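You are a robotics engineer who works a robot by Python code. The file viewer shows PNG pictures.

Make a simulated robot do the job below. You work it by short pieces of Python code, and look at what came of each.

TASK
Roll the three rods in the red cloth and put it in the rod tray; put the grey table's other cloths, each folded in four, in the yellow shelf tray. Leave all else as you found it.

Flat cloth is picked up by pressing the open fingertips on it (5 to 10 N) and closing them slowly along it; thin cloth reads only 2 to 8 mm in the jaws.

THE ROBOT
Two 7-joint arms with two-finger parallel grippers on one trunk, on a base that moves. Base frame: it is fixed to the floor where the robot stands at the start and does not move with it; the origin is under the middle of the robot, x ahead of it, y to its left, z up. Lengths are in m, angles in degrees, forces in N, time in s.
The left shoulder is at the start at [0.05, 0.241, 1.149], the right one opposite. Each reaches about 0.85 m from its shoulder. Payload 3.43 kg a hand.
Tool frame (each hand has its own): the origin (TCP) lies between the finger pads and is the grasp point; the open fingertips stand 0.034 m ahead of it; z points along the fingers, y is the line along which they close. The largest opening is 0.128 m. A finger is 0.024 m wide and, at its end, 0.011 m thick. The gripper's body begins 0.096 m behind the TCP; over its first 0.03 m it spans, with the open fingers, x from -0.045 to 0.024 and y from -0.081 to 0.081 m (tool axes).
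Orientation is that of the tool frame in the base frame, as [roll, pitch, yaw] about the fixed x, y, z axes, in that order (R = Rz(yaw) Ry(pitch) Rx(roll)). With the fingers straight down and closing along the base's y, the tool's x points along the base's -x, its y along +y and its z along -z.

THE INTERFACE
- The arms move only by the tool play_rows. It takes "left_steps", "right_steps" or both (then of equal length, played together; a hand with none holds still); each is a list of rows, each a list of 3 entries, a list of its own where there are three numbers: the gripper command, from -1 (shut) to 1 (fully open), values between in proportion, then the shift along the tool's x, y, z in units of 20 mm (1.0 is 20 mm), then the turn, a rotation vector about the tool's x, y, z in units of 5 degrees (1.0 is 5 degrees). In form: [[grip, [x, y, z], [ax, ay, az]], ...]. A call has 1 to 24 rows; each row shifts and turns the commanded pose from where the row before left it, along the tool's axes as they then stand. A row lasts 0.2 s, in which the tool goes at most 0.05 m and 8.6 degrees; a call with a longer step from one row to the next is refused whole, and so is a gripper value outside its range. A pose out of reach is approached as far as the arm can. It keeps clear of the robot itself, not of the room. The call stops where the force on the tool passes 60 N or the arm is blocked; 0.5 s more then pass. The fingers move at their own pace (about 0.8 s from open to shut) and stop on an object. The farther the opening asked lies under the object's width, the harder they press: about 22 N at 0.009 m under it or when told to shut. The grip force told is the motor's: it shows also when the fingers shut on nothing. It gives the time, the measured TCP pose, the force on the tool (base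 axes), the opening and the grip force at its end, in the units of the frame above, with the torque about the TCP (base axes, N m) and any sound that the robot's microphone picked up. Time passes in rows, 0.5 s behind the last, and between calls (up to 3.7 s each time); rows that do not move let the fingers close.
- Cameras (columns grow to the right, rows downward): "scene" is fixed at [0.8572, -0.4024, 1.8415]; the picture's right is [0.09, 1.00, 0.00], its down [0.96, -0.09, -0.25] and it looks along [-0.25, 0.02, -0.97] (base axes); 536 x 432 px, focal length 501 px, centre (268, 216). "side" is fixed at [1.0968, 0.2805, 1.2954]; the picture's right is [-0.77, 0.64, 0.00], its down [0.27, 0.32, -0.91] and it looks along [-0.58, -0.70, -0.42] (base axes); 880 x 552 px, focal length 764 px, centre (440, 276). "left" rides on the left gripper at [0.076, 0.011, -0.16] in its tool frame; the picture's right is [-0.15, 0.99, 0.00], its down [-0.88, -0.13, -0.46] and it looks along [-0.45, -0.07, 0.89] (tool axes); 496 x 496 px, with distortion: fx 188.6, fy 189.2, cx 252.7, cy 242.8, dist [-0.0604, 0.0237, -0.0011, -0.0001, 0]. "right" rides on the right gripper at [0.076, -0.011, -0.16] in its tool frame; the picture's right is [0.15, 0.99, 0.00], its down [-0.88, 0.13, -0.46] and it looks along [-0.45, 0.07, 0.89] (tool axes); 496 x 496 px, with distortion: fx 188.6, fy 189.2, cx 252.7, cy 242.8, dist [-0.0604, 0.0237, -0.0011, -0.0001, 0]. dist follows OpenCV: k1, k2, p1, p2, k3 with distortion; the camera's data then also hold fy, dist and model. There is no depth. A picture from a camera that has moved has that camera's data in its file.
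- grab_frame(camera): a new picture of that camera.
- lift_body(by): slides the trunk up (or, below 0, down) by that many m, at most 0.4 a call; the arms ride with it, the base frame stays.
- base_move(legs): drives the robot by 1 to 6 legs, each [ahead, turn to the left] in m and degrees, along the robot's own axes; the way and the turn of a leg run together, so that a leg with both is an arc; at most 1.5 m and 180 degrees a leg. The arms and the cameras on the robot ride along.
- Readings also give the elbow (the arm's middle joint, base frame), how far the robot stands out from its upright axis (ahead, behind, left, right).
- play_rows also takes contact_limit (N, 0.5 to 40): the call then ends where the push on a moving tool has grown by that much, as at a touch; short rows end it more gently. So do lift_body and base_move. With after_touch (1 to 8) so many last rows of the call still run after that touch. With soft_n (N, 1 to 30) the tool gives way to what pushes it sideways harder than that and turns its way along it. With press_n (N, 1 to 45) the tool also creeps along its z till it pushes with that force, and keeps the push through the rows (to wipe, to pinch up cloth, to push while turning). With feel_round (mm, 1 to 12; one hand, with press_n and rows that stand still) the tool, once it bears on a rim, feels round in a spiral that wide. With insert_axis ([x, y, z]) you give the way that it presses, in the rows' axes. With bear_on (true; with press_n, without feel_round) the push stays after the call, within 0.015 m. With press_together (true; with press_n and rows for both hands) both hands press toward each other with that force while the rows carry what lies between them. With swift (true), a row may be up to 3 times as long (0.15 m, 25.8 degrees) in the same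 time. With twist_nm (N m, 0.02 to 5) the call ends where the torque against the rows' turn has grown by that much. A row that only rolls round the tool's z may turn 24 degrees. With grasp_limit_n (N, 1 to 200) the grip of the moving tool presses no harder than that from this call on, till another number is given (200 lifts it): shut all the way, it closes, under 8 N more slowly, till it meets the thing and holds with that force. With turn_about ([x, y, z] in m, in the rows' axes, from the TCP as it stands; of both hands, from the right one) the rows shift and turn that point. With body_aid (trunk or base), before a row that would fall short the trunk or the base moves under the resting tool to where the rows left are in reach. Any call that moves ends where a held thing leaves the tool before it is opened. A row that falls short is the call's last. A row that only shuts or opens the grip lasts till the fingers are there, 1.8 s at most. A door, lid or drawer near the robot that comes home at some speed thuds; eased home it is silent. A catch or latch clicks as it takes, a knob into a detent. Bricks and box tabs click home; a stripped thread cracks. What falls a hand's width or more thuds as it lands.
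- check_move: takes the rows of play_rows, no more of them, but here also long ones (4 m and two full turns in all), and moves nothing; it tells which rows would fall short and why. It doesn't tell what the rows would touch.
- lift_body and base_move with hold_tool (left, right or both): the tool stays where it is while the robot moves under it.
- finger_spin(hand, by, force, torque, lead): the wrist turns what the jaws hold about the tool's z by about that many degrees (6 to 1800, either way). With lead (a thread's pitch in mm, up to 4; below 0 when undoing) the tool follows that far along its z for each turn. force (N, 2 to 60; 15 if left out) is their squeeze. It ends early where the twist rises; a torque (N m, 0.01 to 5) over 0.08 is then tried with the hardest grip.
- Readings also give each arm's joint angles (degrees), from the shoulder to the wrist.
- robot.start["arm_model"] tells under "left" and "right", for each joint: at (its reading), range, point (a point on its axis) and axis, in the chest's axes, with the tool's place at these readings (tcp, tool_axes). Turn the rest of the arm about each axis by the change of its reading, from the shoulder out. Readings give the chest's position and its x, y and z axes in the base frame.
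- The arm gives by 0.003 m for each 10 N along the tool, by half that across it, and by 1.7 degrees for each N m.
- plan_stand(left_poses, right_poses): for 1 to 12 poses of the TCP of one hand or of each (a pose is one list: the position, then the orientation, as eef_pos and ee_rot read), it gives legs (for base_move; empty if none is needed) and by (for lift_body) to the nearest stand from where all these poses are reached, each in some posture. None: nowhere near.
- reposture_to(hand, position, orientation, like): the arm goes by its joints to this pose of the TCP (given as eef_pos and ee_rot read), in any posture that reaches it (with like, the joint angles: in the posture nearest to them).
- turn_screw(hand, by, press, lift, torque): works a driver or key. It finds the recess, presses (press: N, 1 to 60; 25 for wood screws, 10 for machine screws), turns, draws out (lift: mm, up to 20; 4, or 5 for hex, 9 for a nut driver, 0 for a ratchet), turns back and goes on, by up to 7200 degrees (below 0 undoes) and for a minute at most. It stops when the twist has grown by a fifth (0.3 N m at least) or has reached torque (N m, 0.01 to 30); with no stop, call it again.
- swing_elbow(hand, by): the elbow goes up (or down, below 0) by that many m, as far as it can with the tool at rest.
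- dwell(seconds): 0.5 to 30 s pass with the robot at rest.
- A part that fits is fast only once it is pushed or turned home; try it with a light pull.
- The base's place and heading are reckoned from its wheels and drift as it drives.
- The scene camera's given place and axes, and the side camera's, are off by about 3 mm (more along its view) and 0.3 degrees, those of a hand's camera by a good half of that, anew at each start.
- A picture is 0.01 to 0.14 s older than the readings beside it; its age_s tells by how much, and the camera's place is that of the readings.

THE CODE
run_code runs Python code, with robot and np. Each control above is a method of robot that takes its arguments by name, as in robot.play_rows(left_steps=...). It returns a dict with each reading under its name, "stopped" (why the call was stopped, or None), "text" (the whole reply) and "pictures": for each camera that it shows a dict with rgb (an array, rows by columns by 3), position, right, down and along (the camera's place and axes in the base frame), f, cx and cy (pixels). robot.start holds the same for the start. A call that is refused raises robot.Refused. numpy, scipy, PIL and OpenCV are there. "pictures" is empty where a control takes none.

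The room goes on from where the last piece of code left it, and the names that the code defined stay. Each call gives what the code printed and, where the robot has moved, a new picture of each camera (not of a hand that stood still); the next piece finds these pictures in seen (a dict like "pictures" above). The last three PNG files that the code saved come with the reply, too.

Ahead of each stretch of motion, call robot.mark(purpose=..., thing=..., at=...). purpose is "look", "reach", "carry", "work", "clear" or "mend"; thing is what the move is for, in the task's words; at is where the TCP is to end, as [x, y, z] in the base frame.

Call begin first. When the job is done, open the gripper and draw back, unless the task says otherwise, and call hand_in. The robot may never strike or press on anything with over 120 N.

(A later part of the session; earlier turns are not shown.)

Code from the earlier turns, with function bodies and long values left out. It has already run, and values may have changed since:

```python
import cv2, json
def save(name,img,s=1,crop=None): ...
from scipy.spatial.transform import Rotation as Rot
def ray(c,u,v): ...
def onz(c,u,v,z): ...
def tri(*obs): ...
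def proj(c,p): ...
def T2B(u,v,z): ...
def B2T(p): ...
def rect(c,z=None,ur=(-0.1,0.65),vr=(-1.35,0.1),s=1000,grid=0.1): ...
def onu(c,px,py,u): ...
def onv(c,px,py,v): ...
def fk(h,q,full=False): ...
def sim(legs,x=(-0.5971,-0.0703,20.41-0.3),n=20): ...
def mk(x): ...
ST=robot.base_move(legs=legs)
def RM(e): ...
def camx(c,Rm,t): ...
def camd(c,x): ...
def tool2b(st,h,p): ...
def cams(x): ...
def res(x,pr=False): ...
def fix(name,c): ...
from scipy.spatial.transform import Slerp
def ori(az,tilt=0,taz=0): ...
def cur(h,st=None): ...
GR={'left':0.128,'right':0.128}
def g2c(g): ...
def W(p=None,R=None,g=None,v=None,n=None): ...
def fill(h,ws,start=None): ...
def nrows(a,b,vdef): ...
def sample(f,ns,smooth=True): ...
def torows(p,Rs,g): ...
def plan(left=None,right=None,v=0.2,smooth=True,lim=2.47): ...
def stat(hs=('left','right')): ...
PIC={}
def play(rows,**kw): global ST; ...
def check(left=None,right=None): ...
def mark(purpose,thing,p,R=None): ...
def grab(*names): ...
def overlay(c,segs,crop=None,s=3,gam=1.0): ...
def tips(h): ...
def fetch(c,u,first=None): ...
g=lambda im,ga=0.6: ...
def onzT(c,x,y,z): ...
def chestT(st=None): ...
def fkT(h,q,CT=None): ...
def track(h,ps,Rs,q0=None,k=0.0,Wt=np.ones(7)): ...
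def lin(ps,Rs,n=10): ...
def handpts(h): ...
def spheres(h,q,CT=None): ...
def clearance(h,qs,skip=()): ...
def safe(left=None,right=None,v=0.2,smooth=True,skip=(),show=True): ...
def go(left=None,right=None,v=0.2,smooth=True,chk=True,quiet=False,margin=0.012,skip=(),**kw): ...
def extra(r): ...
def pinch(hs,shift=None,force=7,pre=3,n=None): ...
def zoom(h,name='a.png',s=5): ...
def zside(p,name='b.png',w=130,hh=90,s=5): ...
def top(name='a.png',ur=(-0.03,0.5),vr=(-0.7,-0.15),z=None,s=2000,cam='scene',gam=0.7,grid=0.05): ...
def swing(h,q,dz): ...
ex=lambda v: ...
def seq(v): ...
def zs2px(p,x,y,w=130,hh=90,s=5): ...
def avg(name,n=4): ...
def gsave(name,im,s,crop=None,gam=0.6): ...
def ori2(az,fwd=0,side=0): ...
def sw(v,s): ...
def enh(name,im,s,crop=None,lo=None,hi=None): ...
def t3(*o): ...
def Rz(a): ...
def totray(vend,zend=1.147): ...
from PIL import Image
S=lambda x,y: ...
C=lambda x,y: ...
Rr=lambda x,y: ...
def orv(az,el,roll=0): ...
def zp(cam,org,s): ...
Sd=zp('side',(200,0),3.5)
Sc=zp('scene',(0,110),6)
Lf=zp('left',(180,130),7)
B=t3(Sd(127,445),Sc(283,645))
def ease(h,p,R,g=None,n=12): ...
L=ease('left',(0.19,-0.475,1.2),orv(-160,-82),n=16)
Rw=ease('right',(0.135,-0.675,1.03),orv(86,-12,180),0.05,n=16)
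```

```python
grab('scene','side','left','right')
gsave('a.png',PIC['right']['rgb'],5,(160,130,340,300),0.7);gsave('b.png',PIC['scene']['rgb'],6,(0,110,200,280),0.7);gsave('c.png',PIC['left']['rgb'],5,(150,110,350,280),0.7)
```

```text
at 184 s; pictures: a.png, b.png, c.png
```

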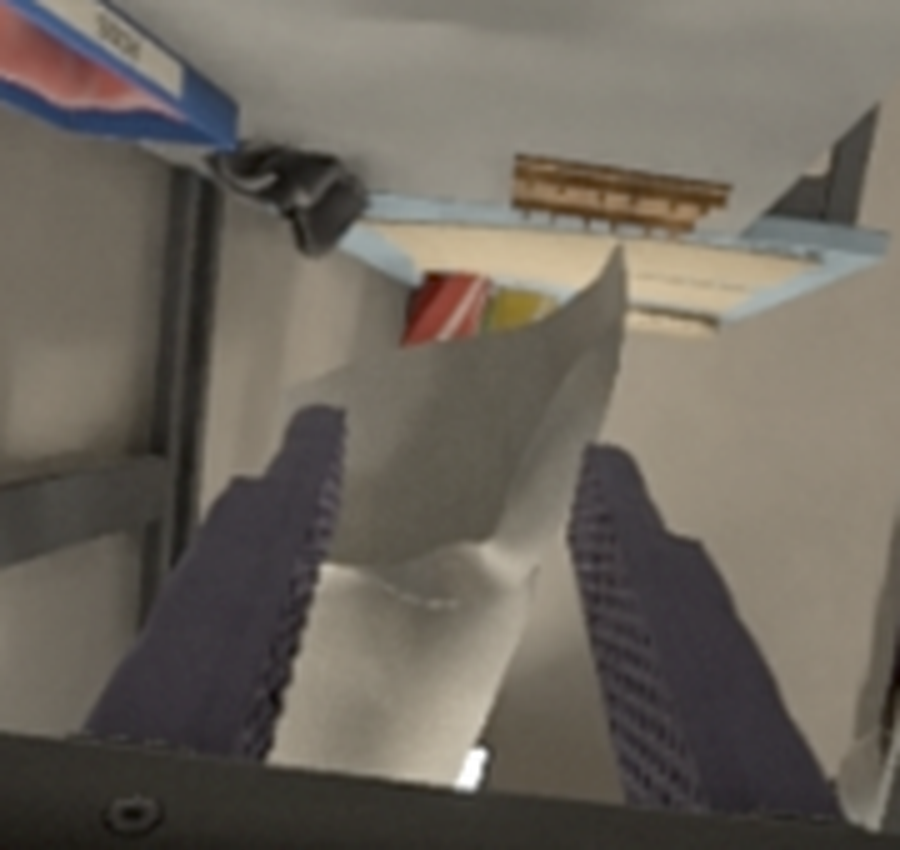

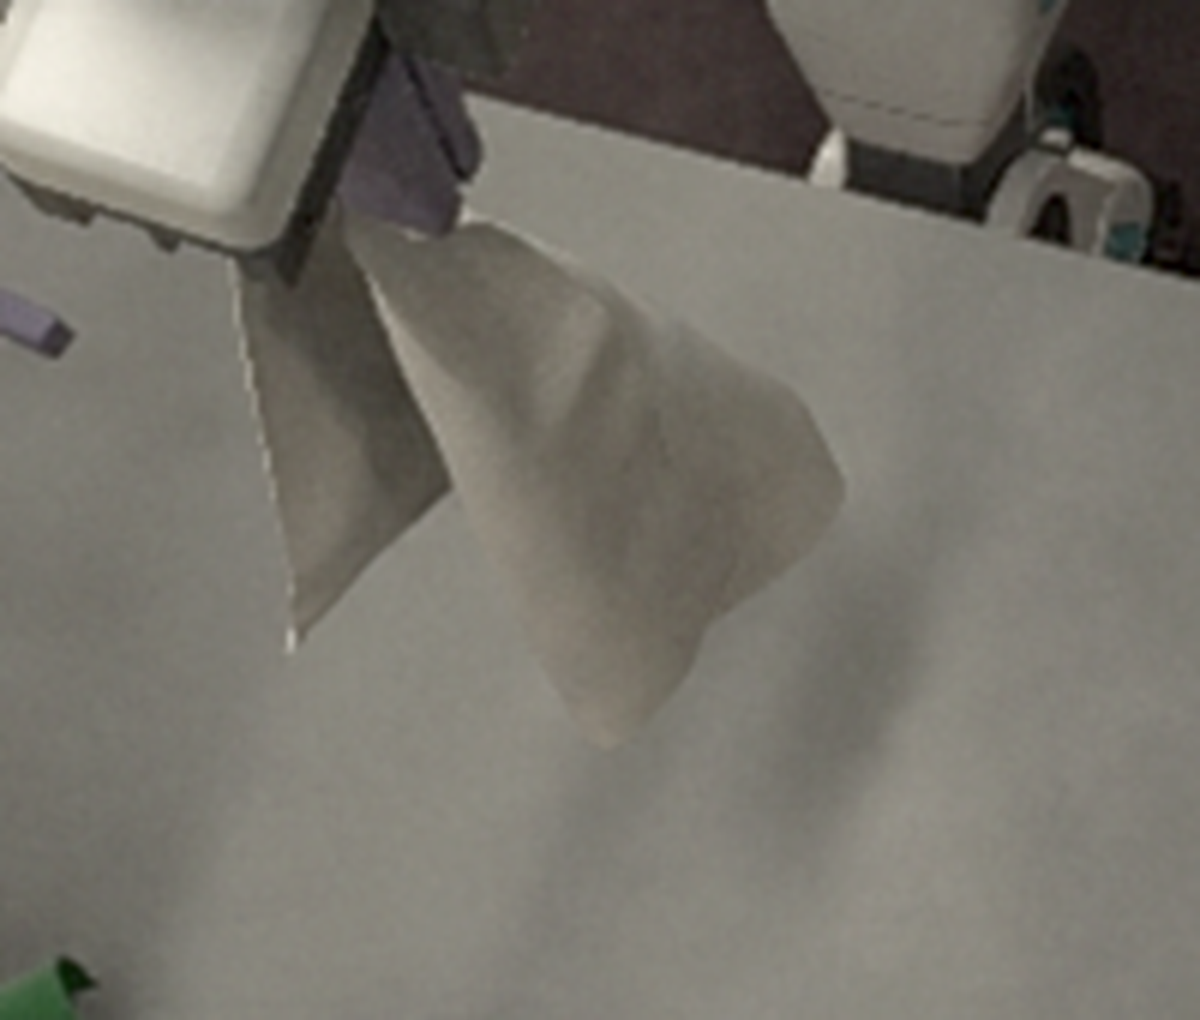

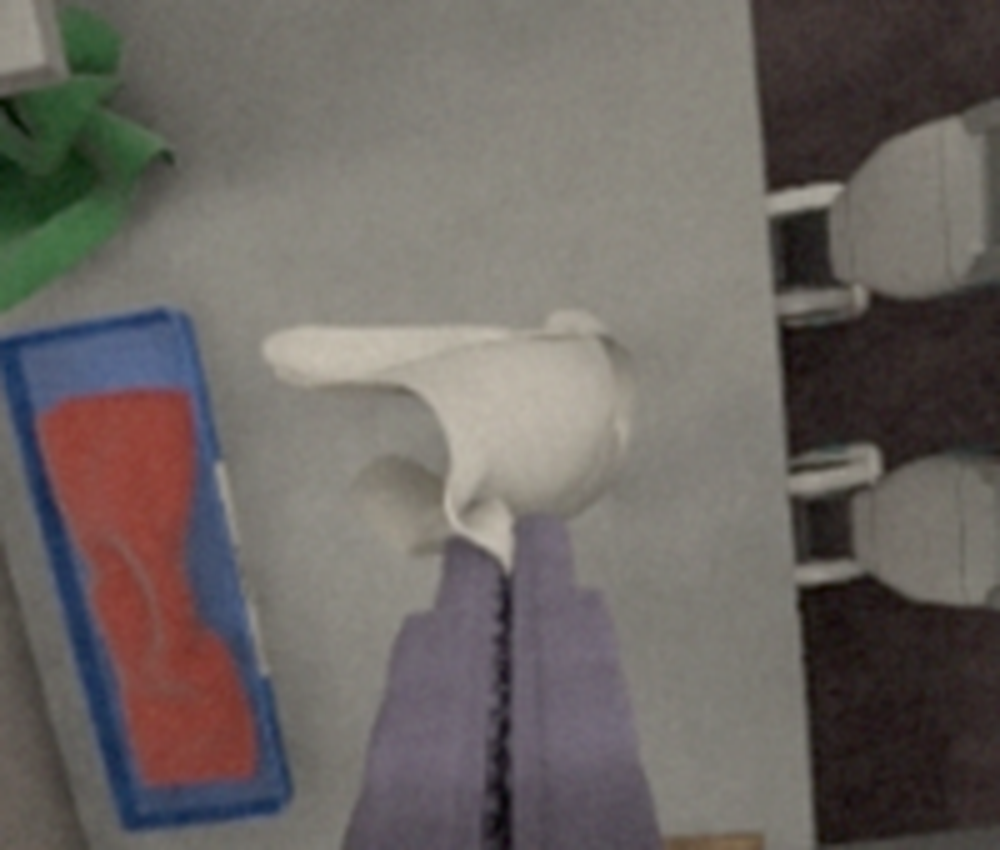

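```python
Sc=zp('scene',(0,110),6);Lf=zp('left',(150,110),5)
gsave('a.png',PIC['side']['rgb'],6,(210,50,330,190),0.7)
B=t3(('side',237,127.5),Sc(291,652),Lf(265,352));print(B,t3(Sc(291,652),Lf(265,352)),t3(('side',237,127.5),Sc(291,652)))
for az,el,z in [(86,-20,0.99),(86,-26,0.99),(76,-26,0.99),(96,-20,0.99),(86,-20,0.96)]:
    Rw=ease('right',(0.135,-0.675,z),orv(az,el,180),0.05,n=6);Rw.append(W(Rw[-1]['p']+0.11*Rw[-1]['R'][:,2]))
    print(az,el,z);safe(None,Rw);check(None,Rw)
```

```text
(array([ 0.2516, -0.5567,  1.0261]), np.float64(0.0033)) (array([ 0.2499, -0.5543,  1.0351]), np.float64(0.0011)) (array([ 0.2512, -0.5607,  1.0241]), np.float64(0.002))
86 -20 0.99
right 10 rows; end q [  99.   73. -122.  122.  164.  -33.  -98.] elbow [-0.07 -1.03  1.16] {}
every row is in reach
86 -26 0.99
right 10 rows; end q [ 102.   73. -122.  123.  153.  -32.  -85.] elbow [-0.07 -1.03  1.16] {}
every row is in reach
76 -26 0.99
right 10 rows; end q [ 101.   76. -122.  128.  143.  -22.  -73.] elbow [-0.08 -1.03  1.16] {}
every row is in reach
96 -20 0.99
right 10 rows; end q [  98.   69. -120.  116.  164.  -44. -100.] elbow [-0.05 -1.02  1.16] {'shelf': (0.048, 5, 'hand')}
every row is in reach
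86 -20 0.96
right 10 rows; end q [  91.   72. -118.  119.  164.  -32. -104.] elbow [-0.06 -1.03  1.14] {}
every row is in reach
at 184 s; pictures: scene, side, a.png
```

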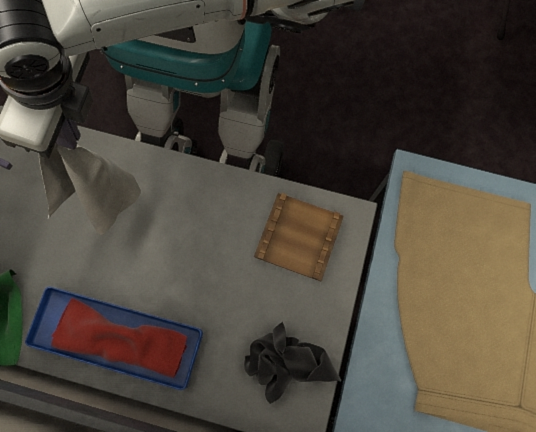

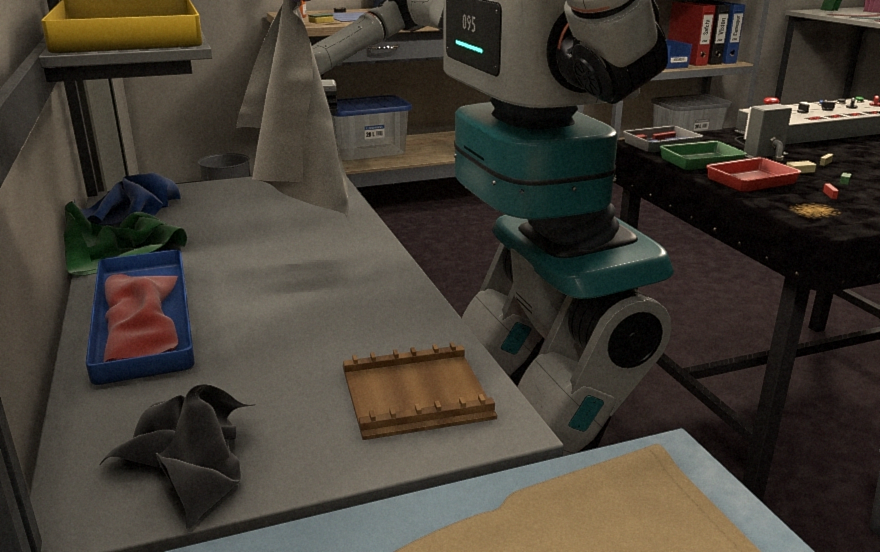

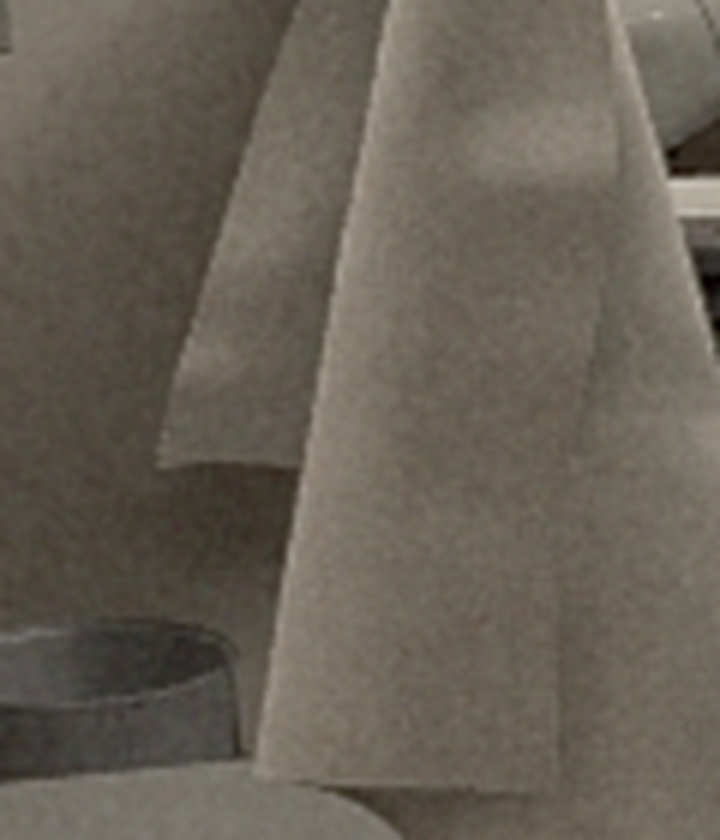

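```python
L=ease('left',(0.19,-0.475,1.155),orv(-162,-82),n=16);Rw=ease('right',(0.135,-0.66,1.01),orv(84,-25,180),0.05,n=16)
mark('mend','white cloth',Rw[-1]['p'],Rw[-1]['R'])
go(L,Rw,smooth=False)
```

```text
left tip [ 0.1904 -0.4751  1.1547] z [-0.14 -0.03 -0.99] x [-0.94 -0.31  0.14] gap 0.0017 gf 10.5 F [ 0.7  0.2 -1.4] q [132.5, 7.2, -105.4, 65.1, -40.5, 102.9, -105.3] elb [ 0.05 -0.23  1.36]
right tip [ 0.1343 -0.66    1.0095] z [ 0.09  0.9  -0.42] x [-0.04 -0.42 -0.91] gap 0.0507 gf 0.1 F [-1.1 -0.5  0.1] q [115.3, 89.8, -120.6, 121.6, 149.3, -53.4, -76.5] elb [-0.15 -1.05  1.15]
at 188 s; pictures: scene, right, left, side
```

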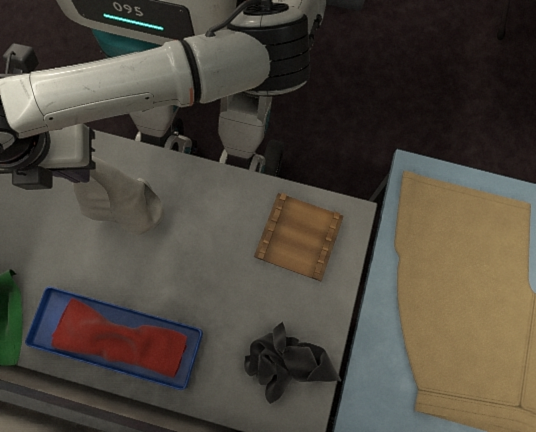

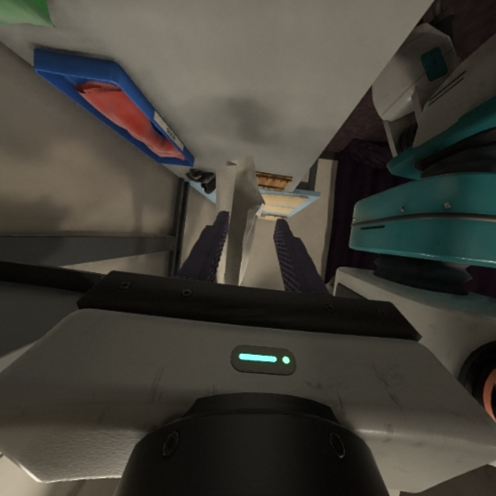

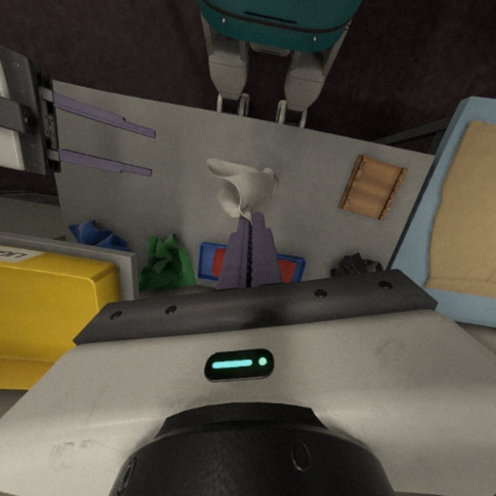

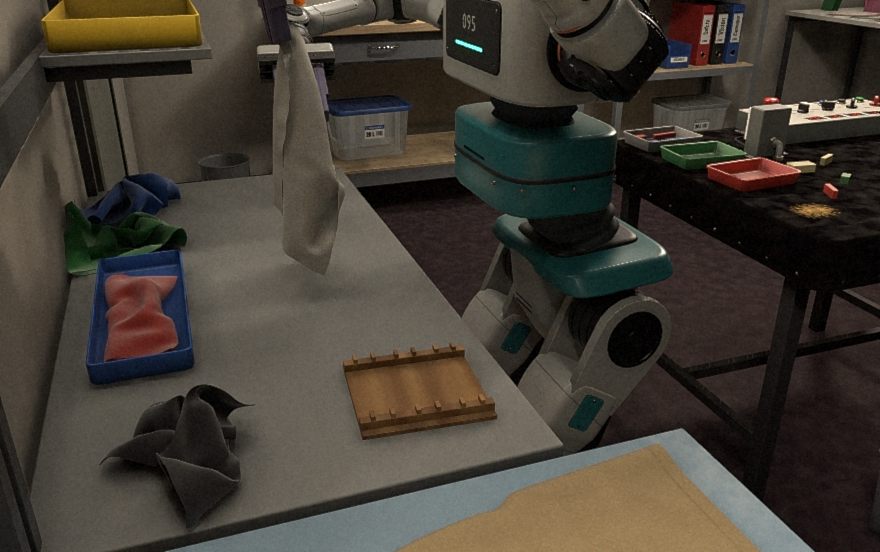

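```python
grab('scene','side','left','right')
gsave('a.png',avg('right',2),7,(190,140,320,300),0.7);gsave('c.png',avg('left',2),7,(130,110,300,240),0.7)
pr=cur('left')[0]+Rz(-72)@np.array([0.092,-0.074,-0.181]);print(pr,[(c,proj(PIC[c],T2B(*pr))[0].round(1)) for c in ('left','right','side','scene')])
```

```text
[ 0.1485 -0.5854  0.9737] [('left', array([200.5, 170.8])), ('right', array([247.2, 204. ])), ('side', array([308. , 150.3])), ('scene', array([ 67.7, 170.5]))]
at 188 s; pictures: a.png, c.png
```

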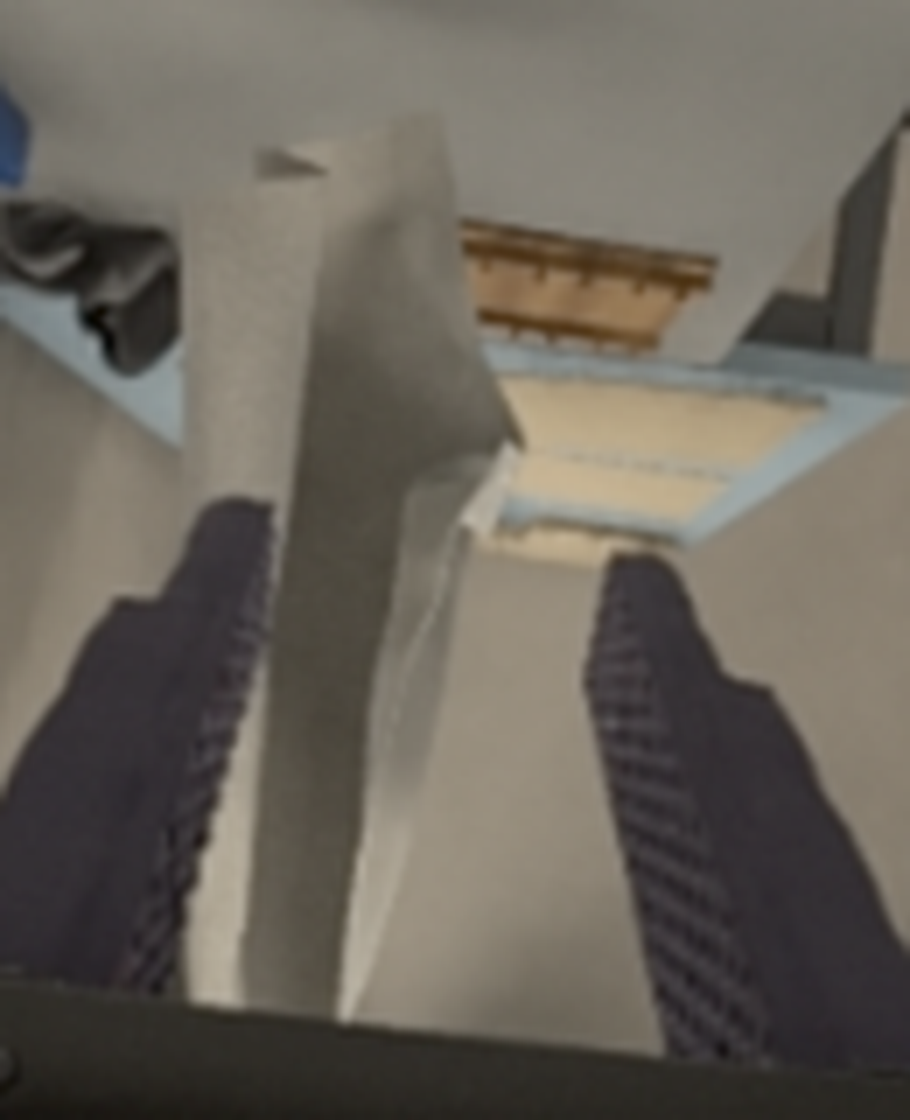

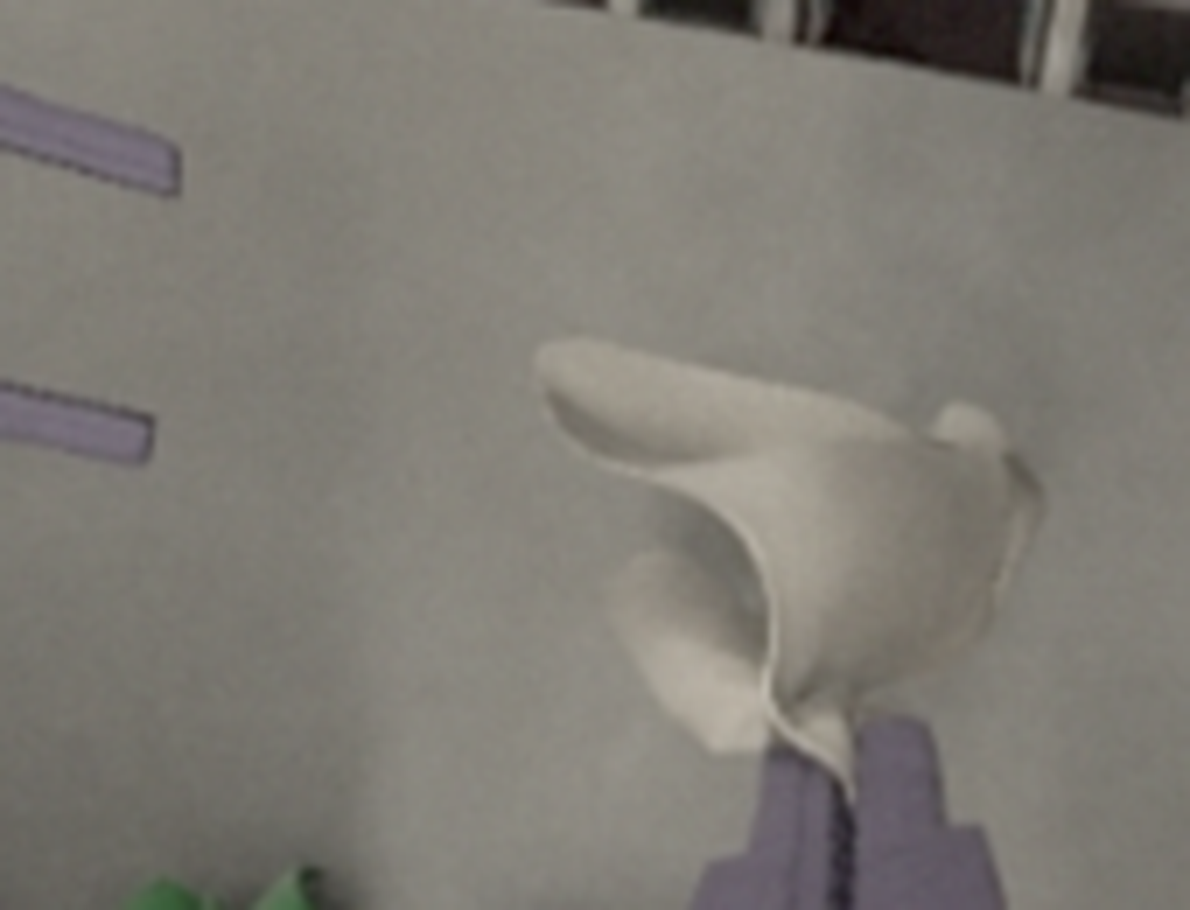

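```python
Rg=zp('right',(190,140),7);Lf=zp('left',(130,110),7)
p,Rm=cur('right')
for a,b in [((405,487),(545,385)),((405,487),(537,358)),((405,487),(565,420)),((450,462),(560,342)),((480,455),(610,342)),((510,447),(760,380)),((385,620),(570,430)),((372,720),(610,460))]:
    T,e=t3(Rg(*a),Lf(*b));print(a,b,T,e,(Rm.T@(T-p)).round(4))
```

```text
(405, 487) (545, 385) [ 0.1418 -0.5714  0.9799] 0.0058 [-0.0109  0.0013  0.0931]
(405, 487) (537, 358) [ 0.1385 -0.5742  0.9804] 0.0088 [-0.0101  0.0042  0.09  ]
(405, 487) (565, 420) [ 0.146  -0.5652  0.9789] 0.0021 [-0.0129 -0.0023  0.0995]
(450, 462) (560, 342) [ 0.1314 -0.57    0.973 ] 0.007 [-0.0049  0.0117  0.0963]
(480, 455) (610, 342) [ 0.1272 -0.5575  0.9684] 0.0051 [-0.0059  0.0172  0.1092]
(510, 447) (760, 380) [ 0.1251 -0.5168  0.958 ] 0.0005 [-0.0135  0.0232  0.1501]
(385, 620) (570, 430) [ 0.1475 -0.5568  1.0093] 0.0017 [-0.044  -0.0031  0.0943]
(372, 720) (610, 460) [ 0.1504 -0.5413  1.0336] 0.0001 [-0.0726 -0.0046  0.0981]
at 188 s; pictures: none, as the robot has not moved
```

```python
avg('left',6);avg('right',6)
def box(h):
    p,Rm=cur(h);g=ST[h+'_finger_gap']/2;o=[]
    for sy in (-1,1): o.append([p+Rm@[sx*0.012,sy*(g+t),0] for sx,t in ((-1,0),(1,0),(1,0.011),(-1,0.011),(-1,0))])
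    return o
ray_=[B2T(o+d*t) for o,d in [ray(PIC['right'],*Rg(405,487)[1:])] for t in (0.26,0.27,0.28,0.29,0.30,0.31)]
Image.fromarray(overlay(PIC['left'],box('right')+[ray_],crop=(130,115,270,205),s=9,gam=0.8)).save('a.png')
def sharp(name,a,crop,s,k=1.2):
    x=a[crop[1]:crop[3],crop[0]:crop[2]].astype(float);lo,hi=np.percentile(x,[1,99.5]);x=np.clip((x-lo)/(hi-lo),0,1)*255
    x=cv2.resize(x,None,fx=s,fy=s,interpolation=cv2.INTER_CUBIC);x=np.clip(x+k*(x-cv2.GaussianBlur(x,(0,0),1.4*s)),0,255);Image.fromarray(x.astype(np.uint8)).save(name)
sharp('b.png',PIC['right']['rgb'],(232,190,275,260),14);sharp('c.png',PIC['left']['rgb'],(198,150,260,200),16)
```

```text
at 188 s; pictures: a.png, b.png, c.png
```

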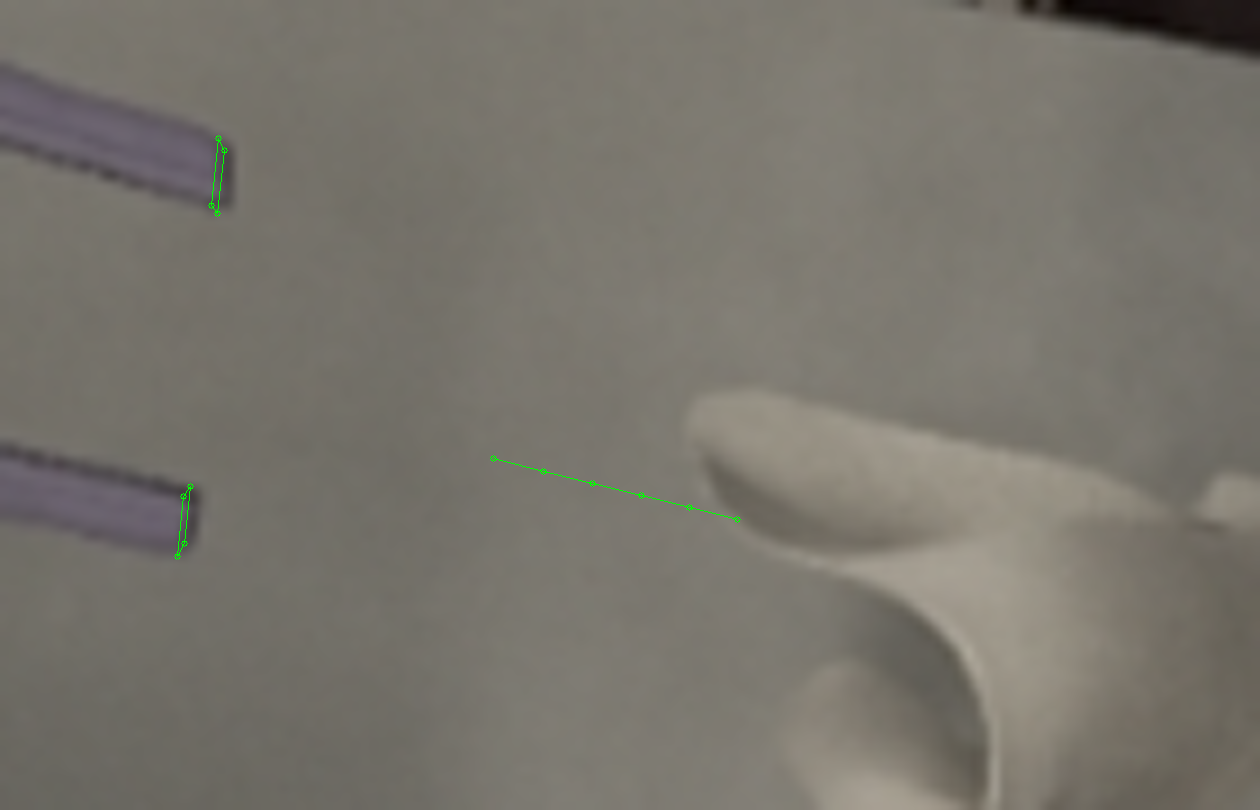

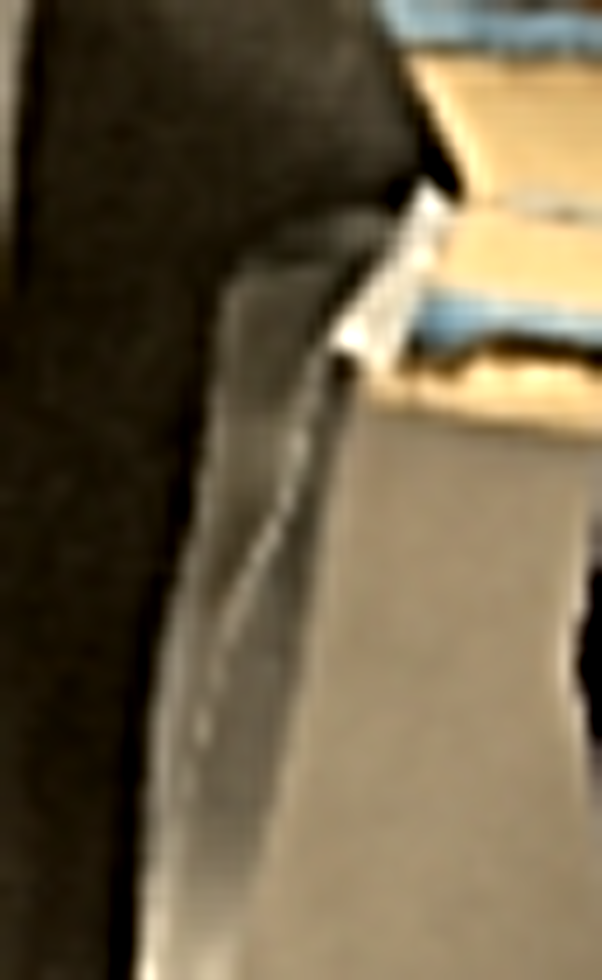

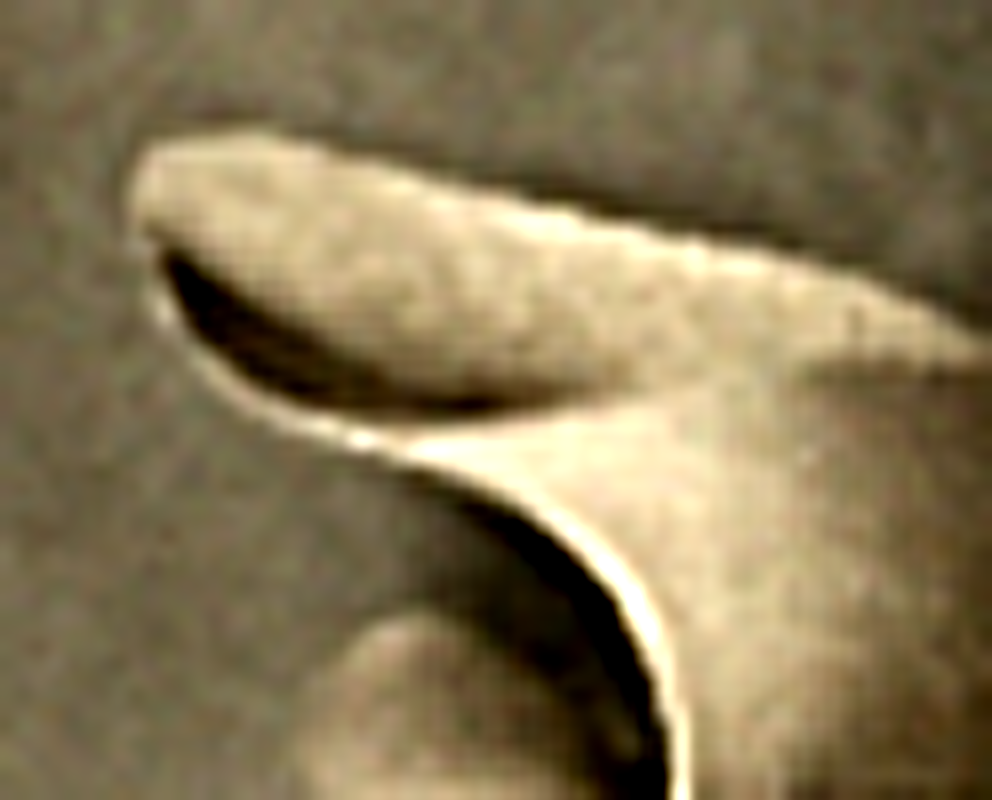

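```python
Rg=zp('right',(232,190),14);Lf=zp('left',(198,150),16)
for a,b in [((335,335),(140,175)),((335,335),(150,155)),((290,480),(135,220)),((205,740),(200,370)),((435,190),(560,210)),((390,350),(260,135))]:
    T,e=t3(Rg(*a),Lf(*b));print(a,b,T,e,(Rm.T@(T-p)).round(4))
```

```text
(335, 335) (140, 175) [ 0.1318 -0.5724  0.9851] 0.0023 [-0.0149  0.0111  0.089 ]
(335, 335) (150, 155) [ 0.1306 -0.5715  0.9851] 0.0034 [-0.0151  0.0123  0.0897]
(290, 480) (135, 220) [ 0.1359 -0.5684  1.0015] 0.0012 [-0.0315  0.0074  0.0861]
(205, 740) (200, 370) [ 0.146  -0.5525  1.0325] 0.0024 [-0.0667 -0.0013  0.0882]
(435, 190) (560, 210) [ 0.1248 -0.5277  0.9594] 0.0005 [-0.0102  0.0224  0.1396]
(390, 350) (260, 135) [ 0.1255 -0.5594  0.9844] 0.0024 [-0.0195  0.0186  0.1005]
at 188 s; pictures: none, as the robot has not moved
```

```python
p,Rm=cur('right');tgt=p+Rm@[-0.028,0.013,0.113]
mark('mend','white cloth',tgt,Rm)
go(None,[W(tgt-0.045*Rm[:,2],None,0.045,v=0.14),W(tgt,None,0.036,v=0.08),W(None,None,0.0,n=1)])
gsave('a.png',avg('right',2),7,(190,140,320,300),0.7);gsave('c.png',avg('left',2),7,(130,110,300,240),0.7)
```

```text
right tip [ 0.1332 -0.5451  0.9864] z [ 0.09  0.9  -0.43] x [-0.04 -0.42 -0.9 ] gap 0.0 gf 17.8 F [-1.9 -0.9  0.8] q [103.6, 72.0, -115.6, 129.8, 143.6, -27.8, -66.9] elb [-0.06 -1.03  1.17]
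at 191 s; pictures: scene, right, side, a.png, c.png
```

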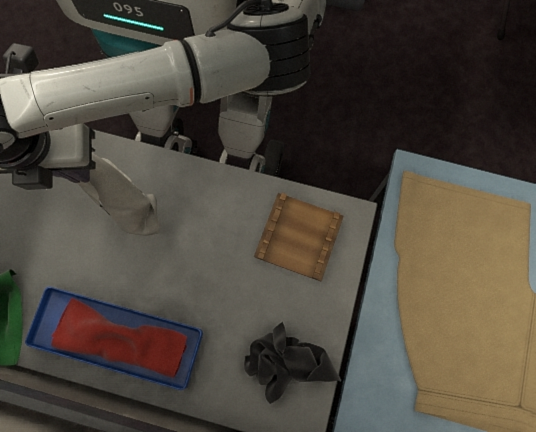

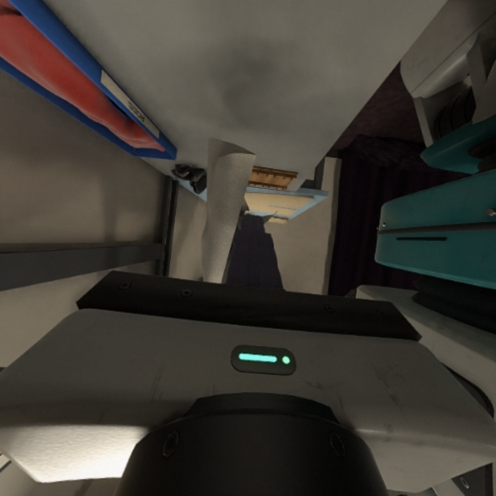

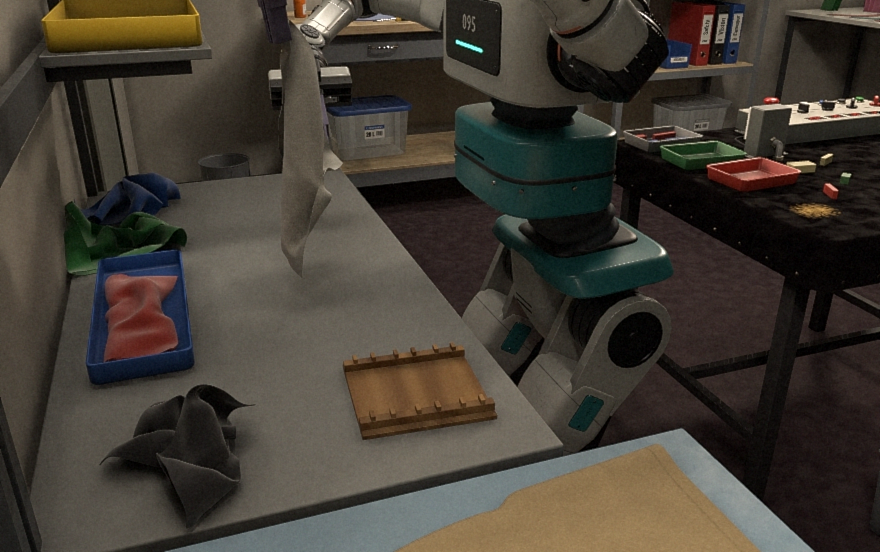

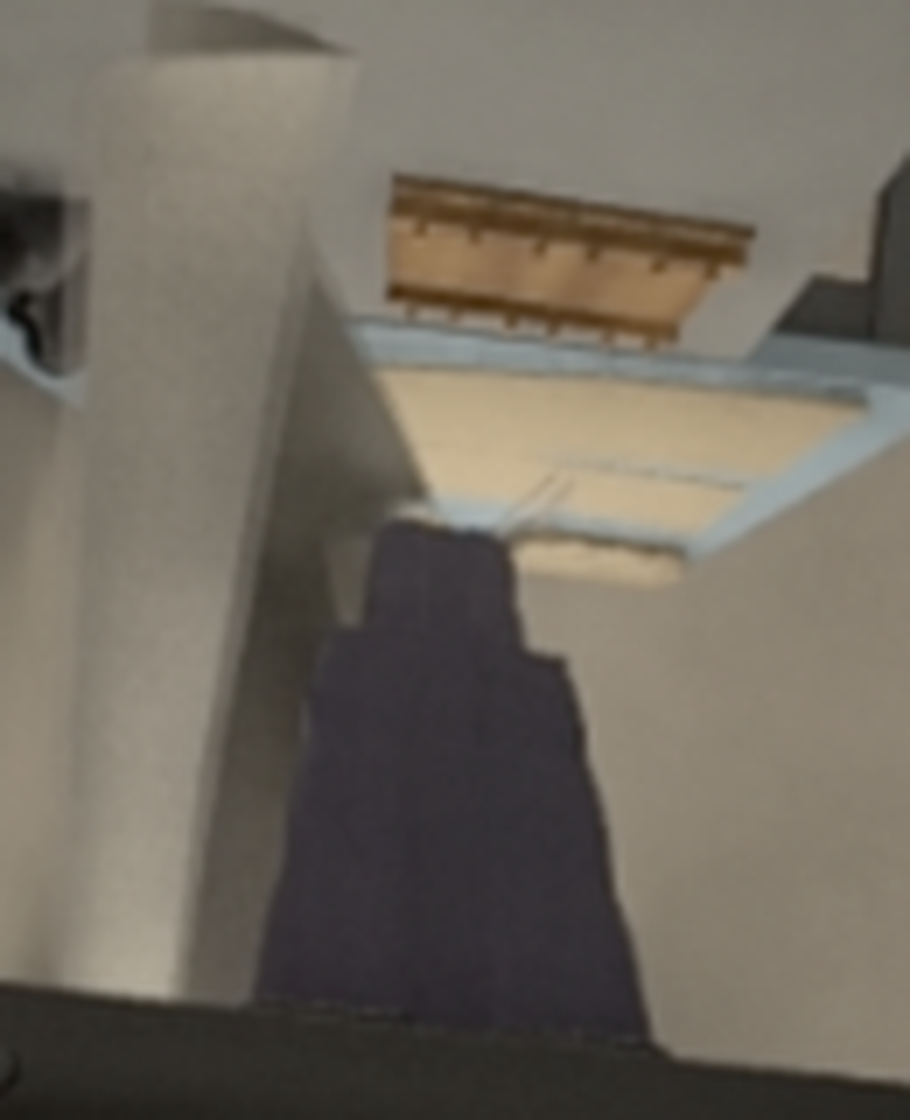

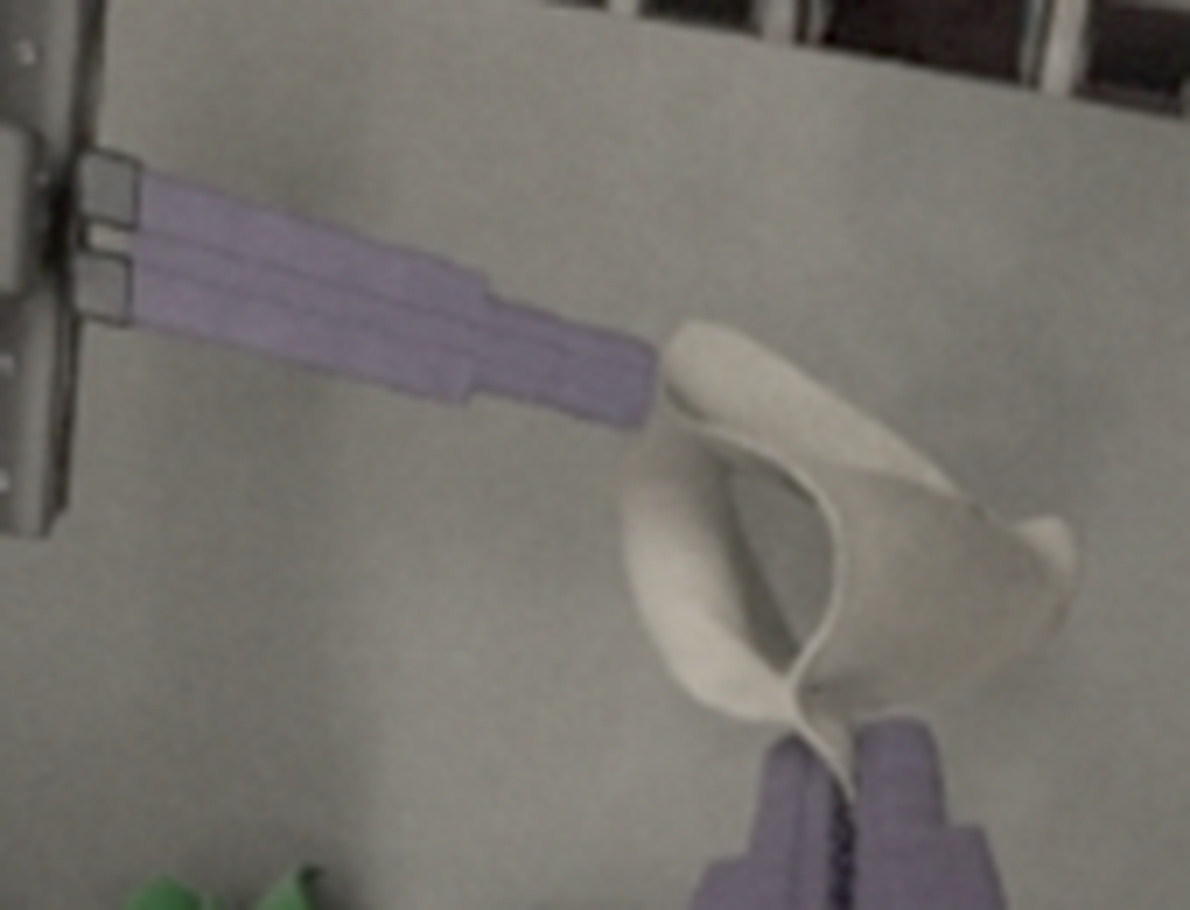

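```python
p,Rm=cur('right');mark('mend','white cloth',p-0.004*Rm[:,1],Rm)
go(None,[W(p-0.004*Rm[:,1],None,0.06,n=3)])
r=robot.dwell(seconds=2.0)
grab('left','right','side');gsave('a.png',PIC['right']['rgb'],7,(190,140,320,300),0.7);gsave('c.png',PIC['left']['rgb'],7,(130,110,300,240),0.7)
```

```text
right tip [ 0.1368 -0.5451  0.9866] z [ 0.09  0.9  -0.43] x [-0.04 -0.43 -0.9 ] gap 0.0605 gf 0.0 F [-2.3  0.6  0. ] q [103.3, 71.6, -115.1, 129.1, 144.0, -28.1, -67.3] elb [-0.06 -1.03  1.17]
at 194 s; pictures: scene, right, side, a.png, c.png
```

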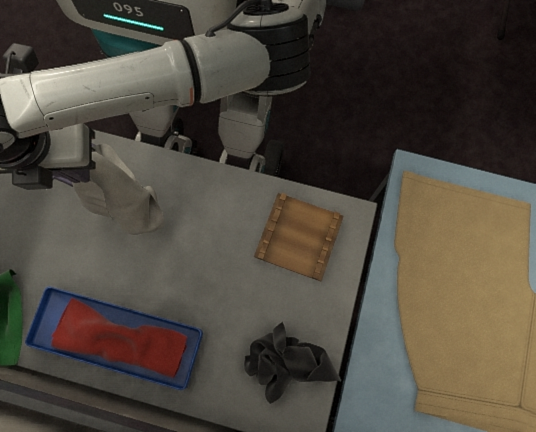

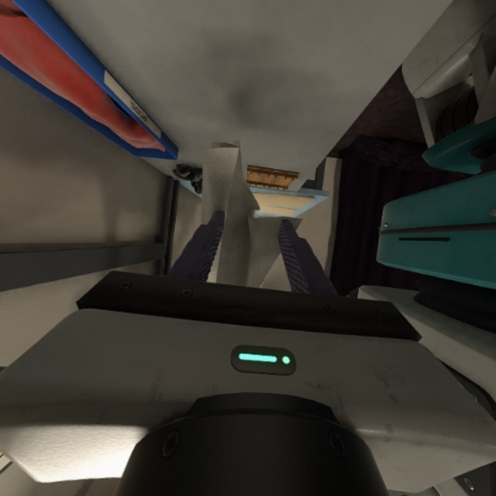

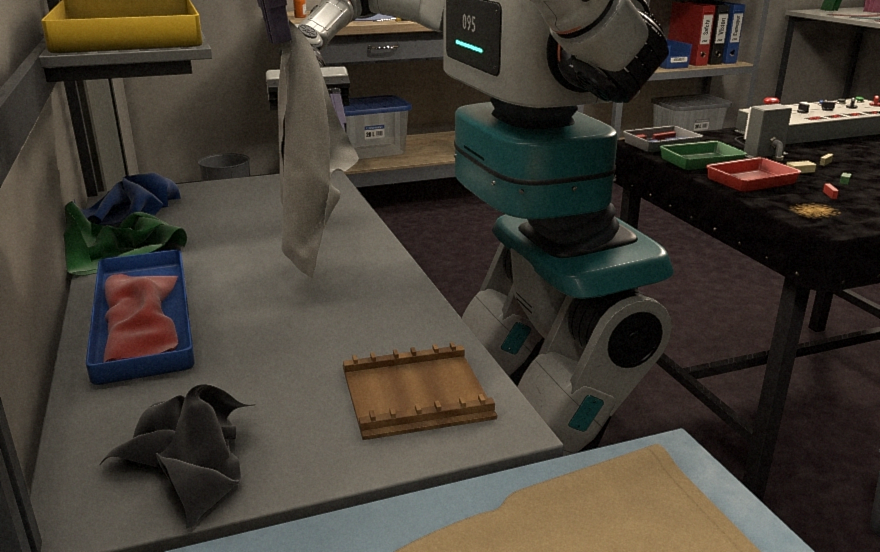

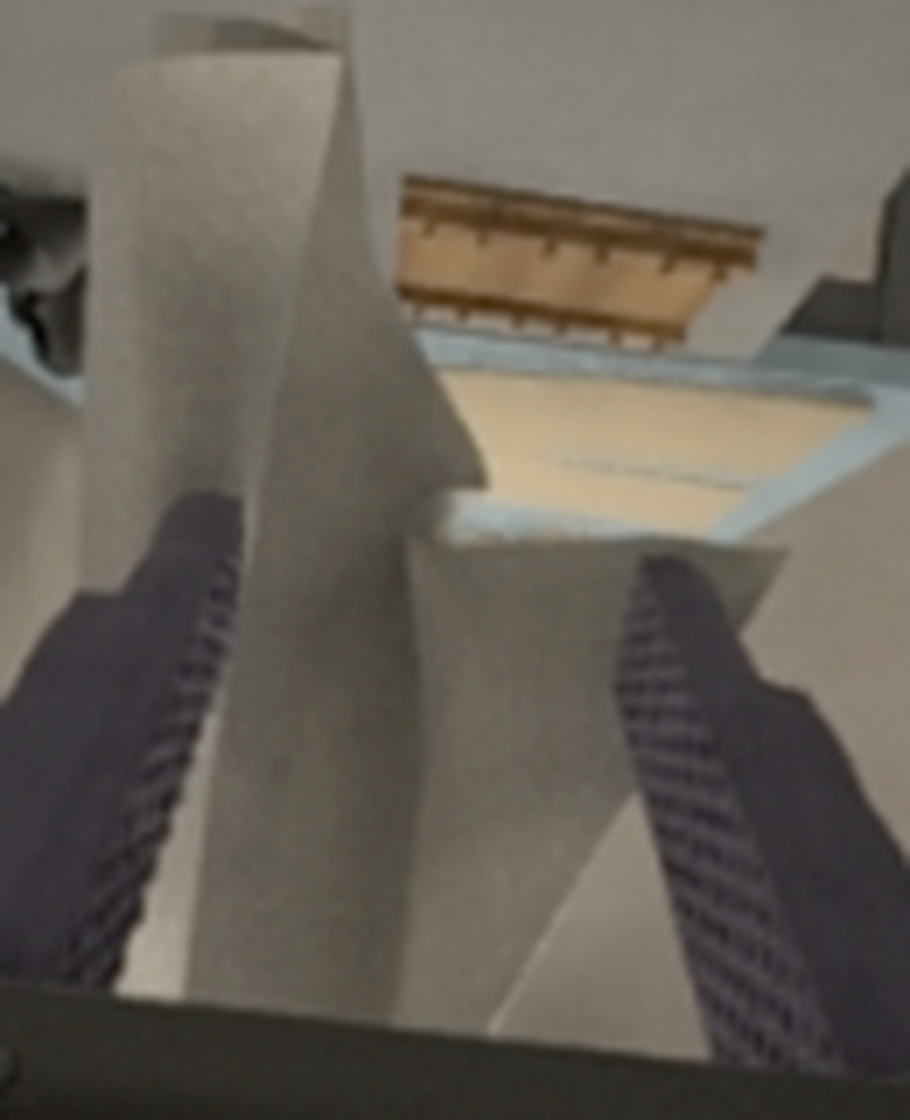

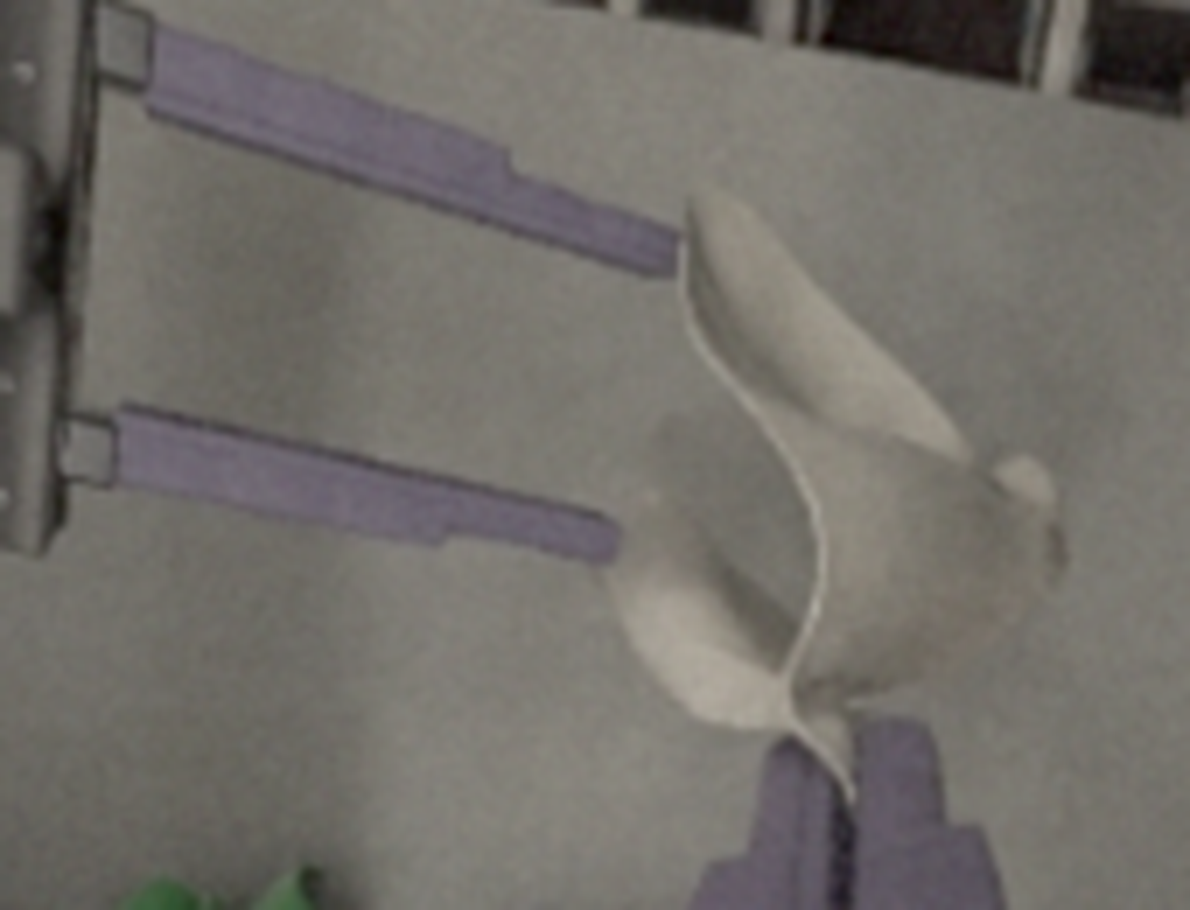

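```python
p,Rm=cur('right');pl,Rl=cur('left')
pr=p-0.065*Rm[:,2]+0.01*Rm[:,1]+[0,0,-0.055]
mark('mend','white cloth',pr,Rm)
go(ease('left',pl+[0,0,-0.06],None,n=7),ease('right',pr,None,0.07,n=7),smooth=False)
ims=[];imr=[]
for i in range(6):
    robot.dwell(seconds=0.55 if i else 2.0);grab('left','right');ims.append(PIC['left']['rgb'][120:230,140:290]);imr.append(PIC['right']['rgb'][150:290,190:330])
gsave('a.png',np.vstack([np.hstack(ims[:3]),np.hstack(ims[3:])]),3,None,0.7);gsave('b.png',np.vstack([np.hstack(imr[:3]),np.hstack(imr[3:])]),3,None,0.7)
```

```text
left tip [ 0.1908 -0.475   1.0947] z [-0.14 -0.03 -0.99] x [-0.94 -0.31  0.14] gap 0.0017 gf 10.5 F [-0.   0.6  1.7] q [129.1, 10.0, -107.9, 75.1, -42.9, 94.0, -102.9] elb [ 0.06 -0.22  1.34]
right tip [ 0.1211 -0.6034  0.9585] z [ 0.09  0.9  -0.43] x [-0.04 -0.42 -0.9 ] gap 0.0694 gf 0.0 F [-1.1  0.1 -0.7] q [97.0, 83.1, -114.0, 127.7, 146.5, -37.1, -79.6] elb [-0.12 -1.04  1.15]
at 201 s; pictures: scene, right, left, side, a.png, b.png
```

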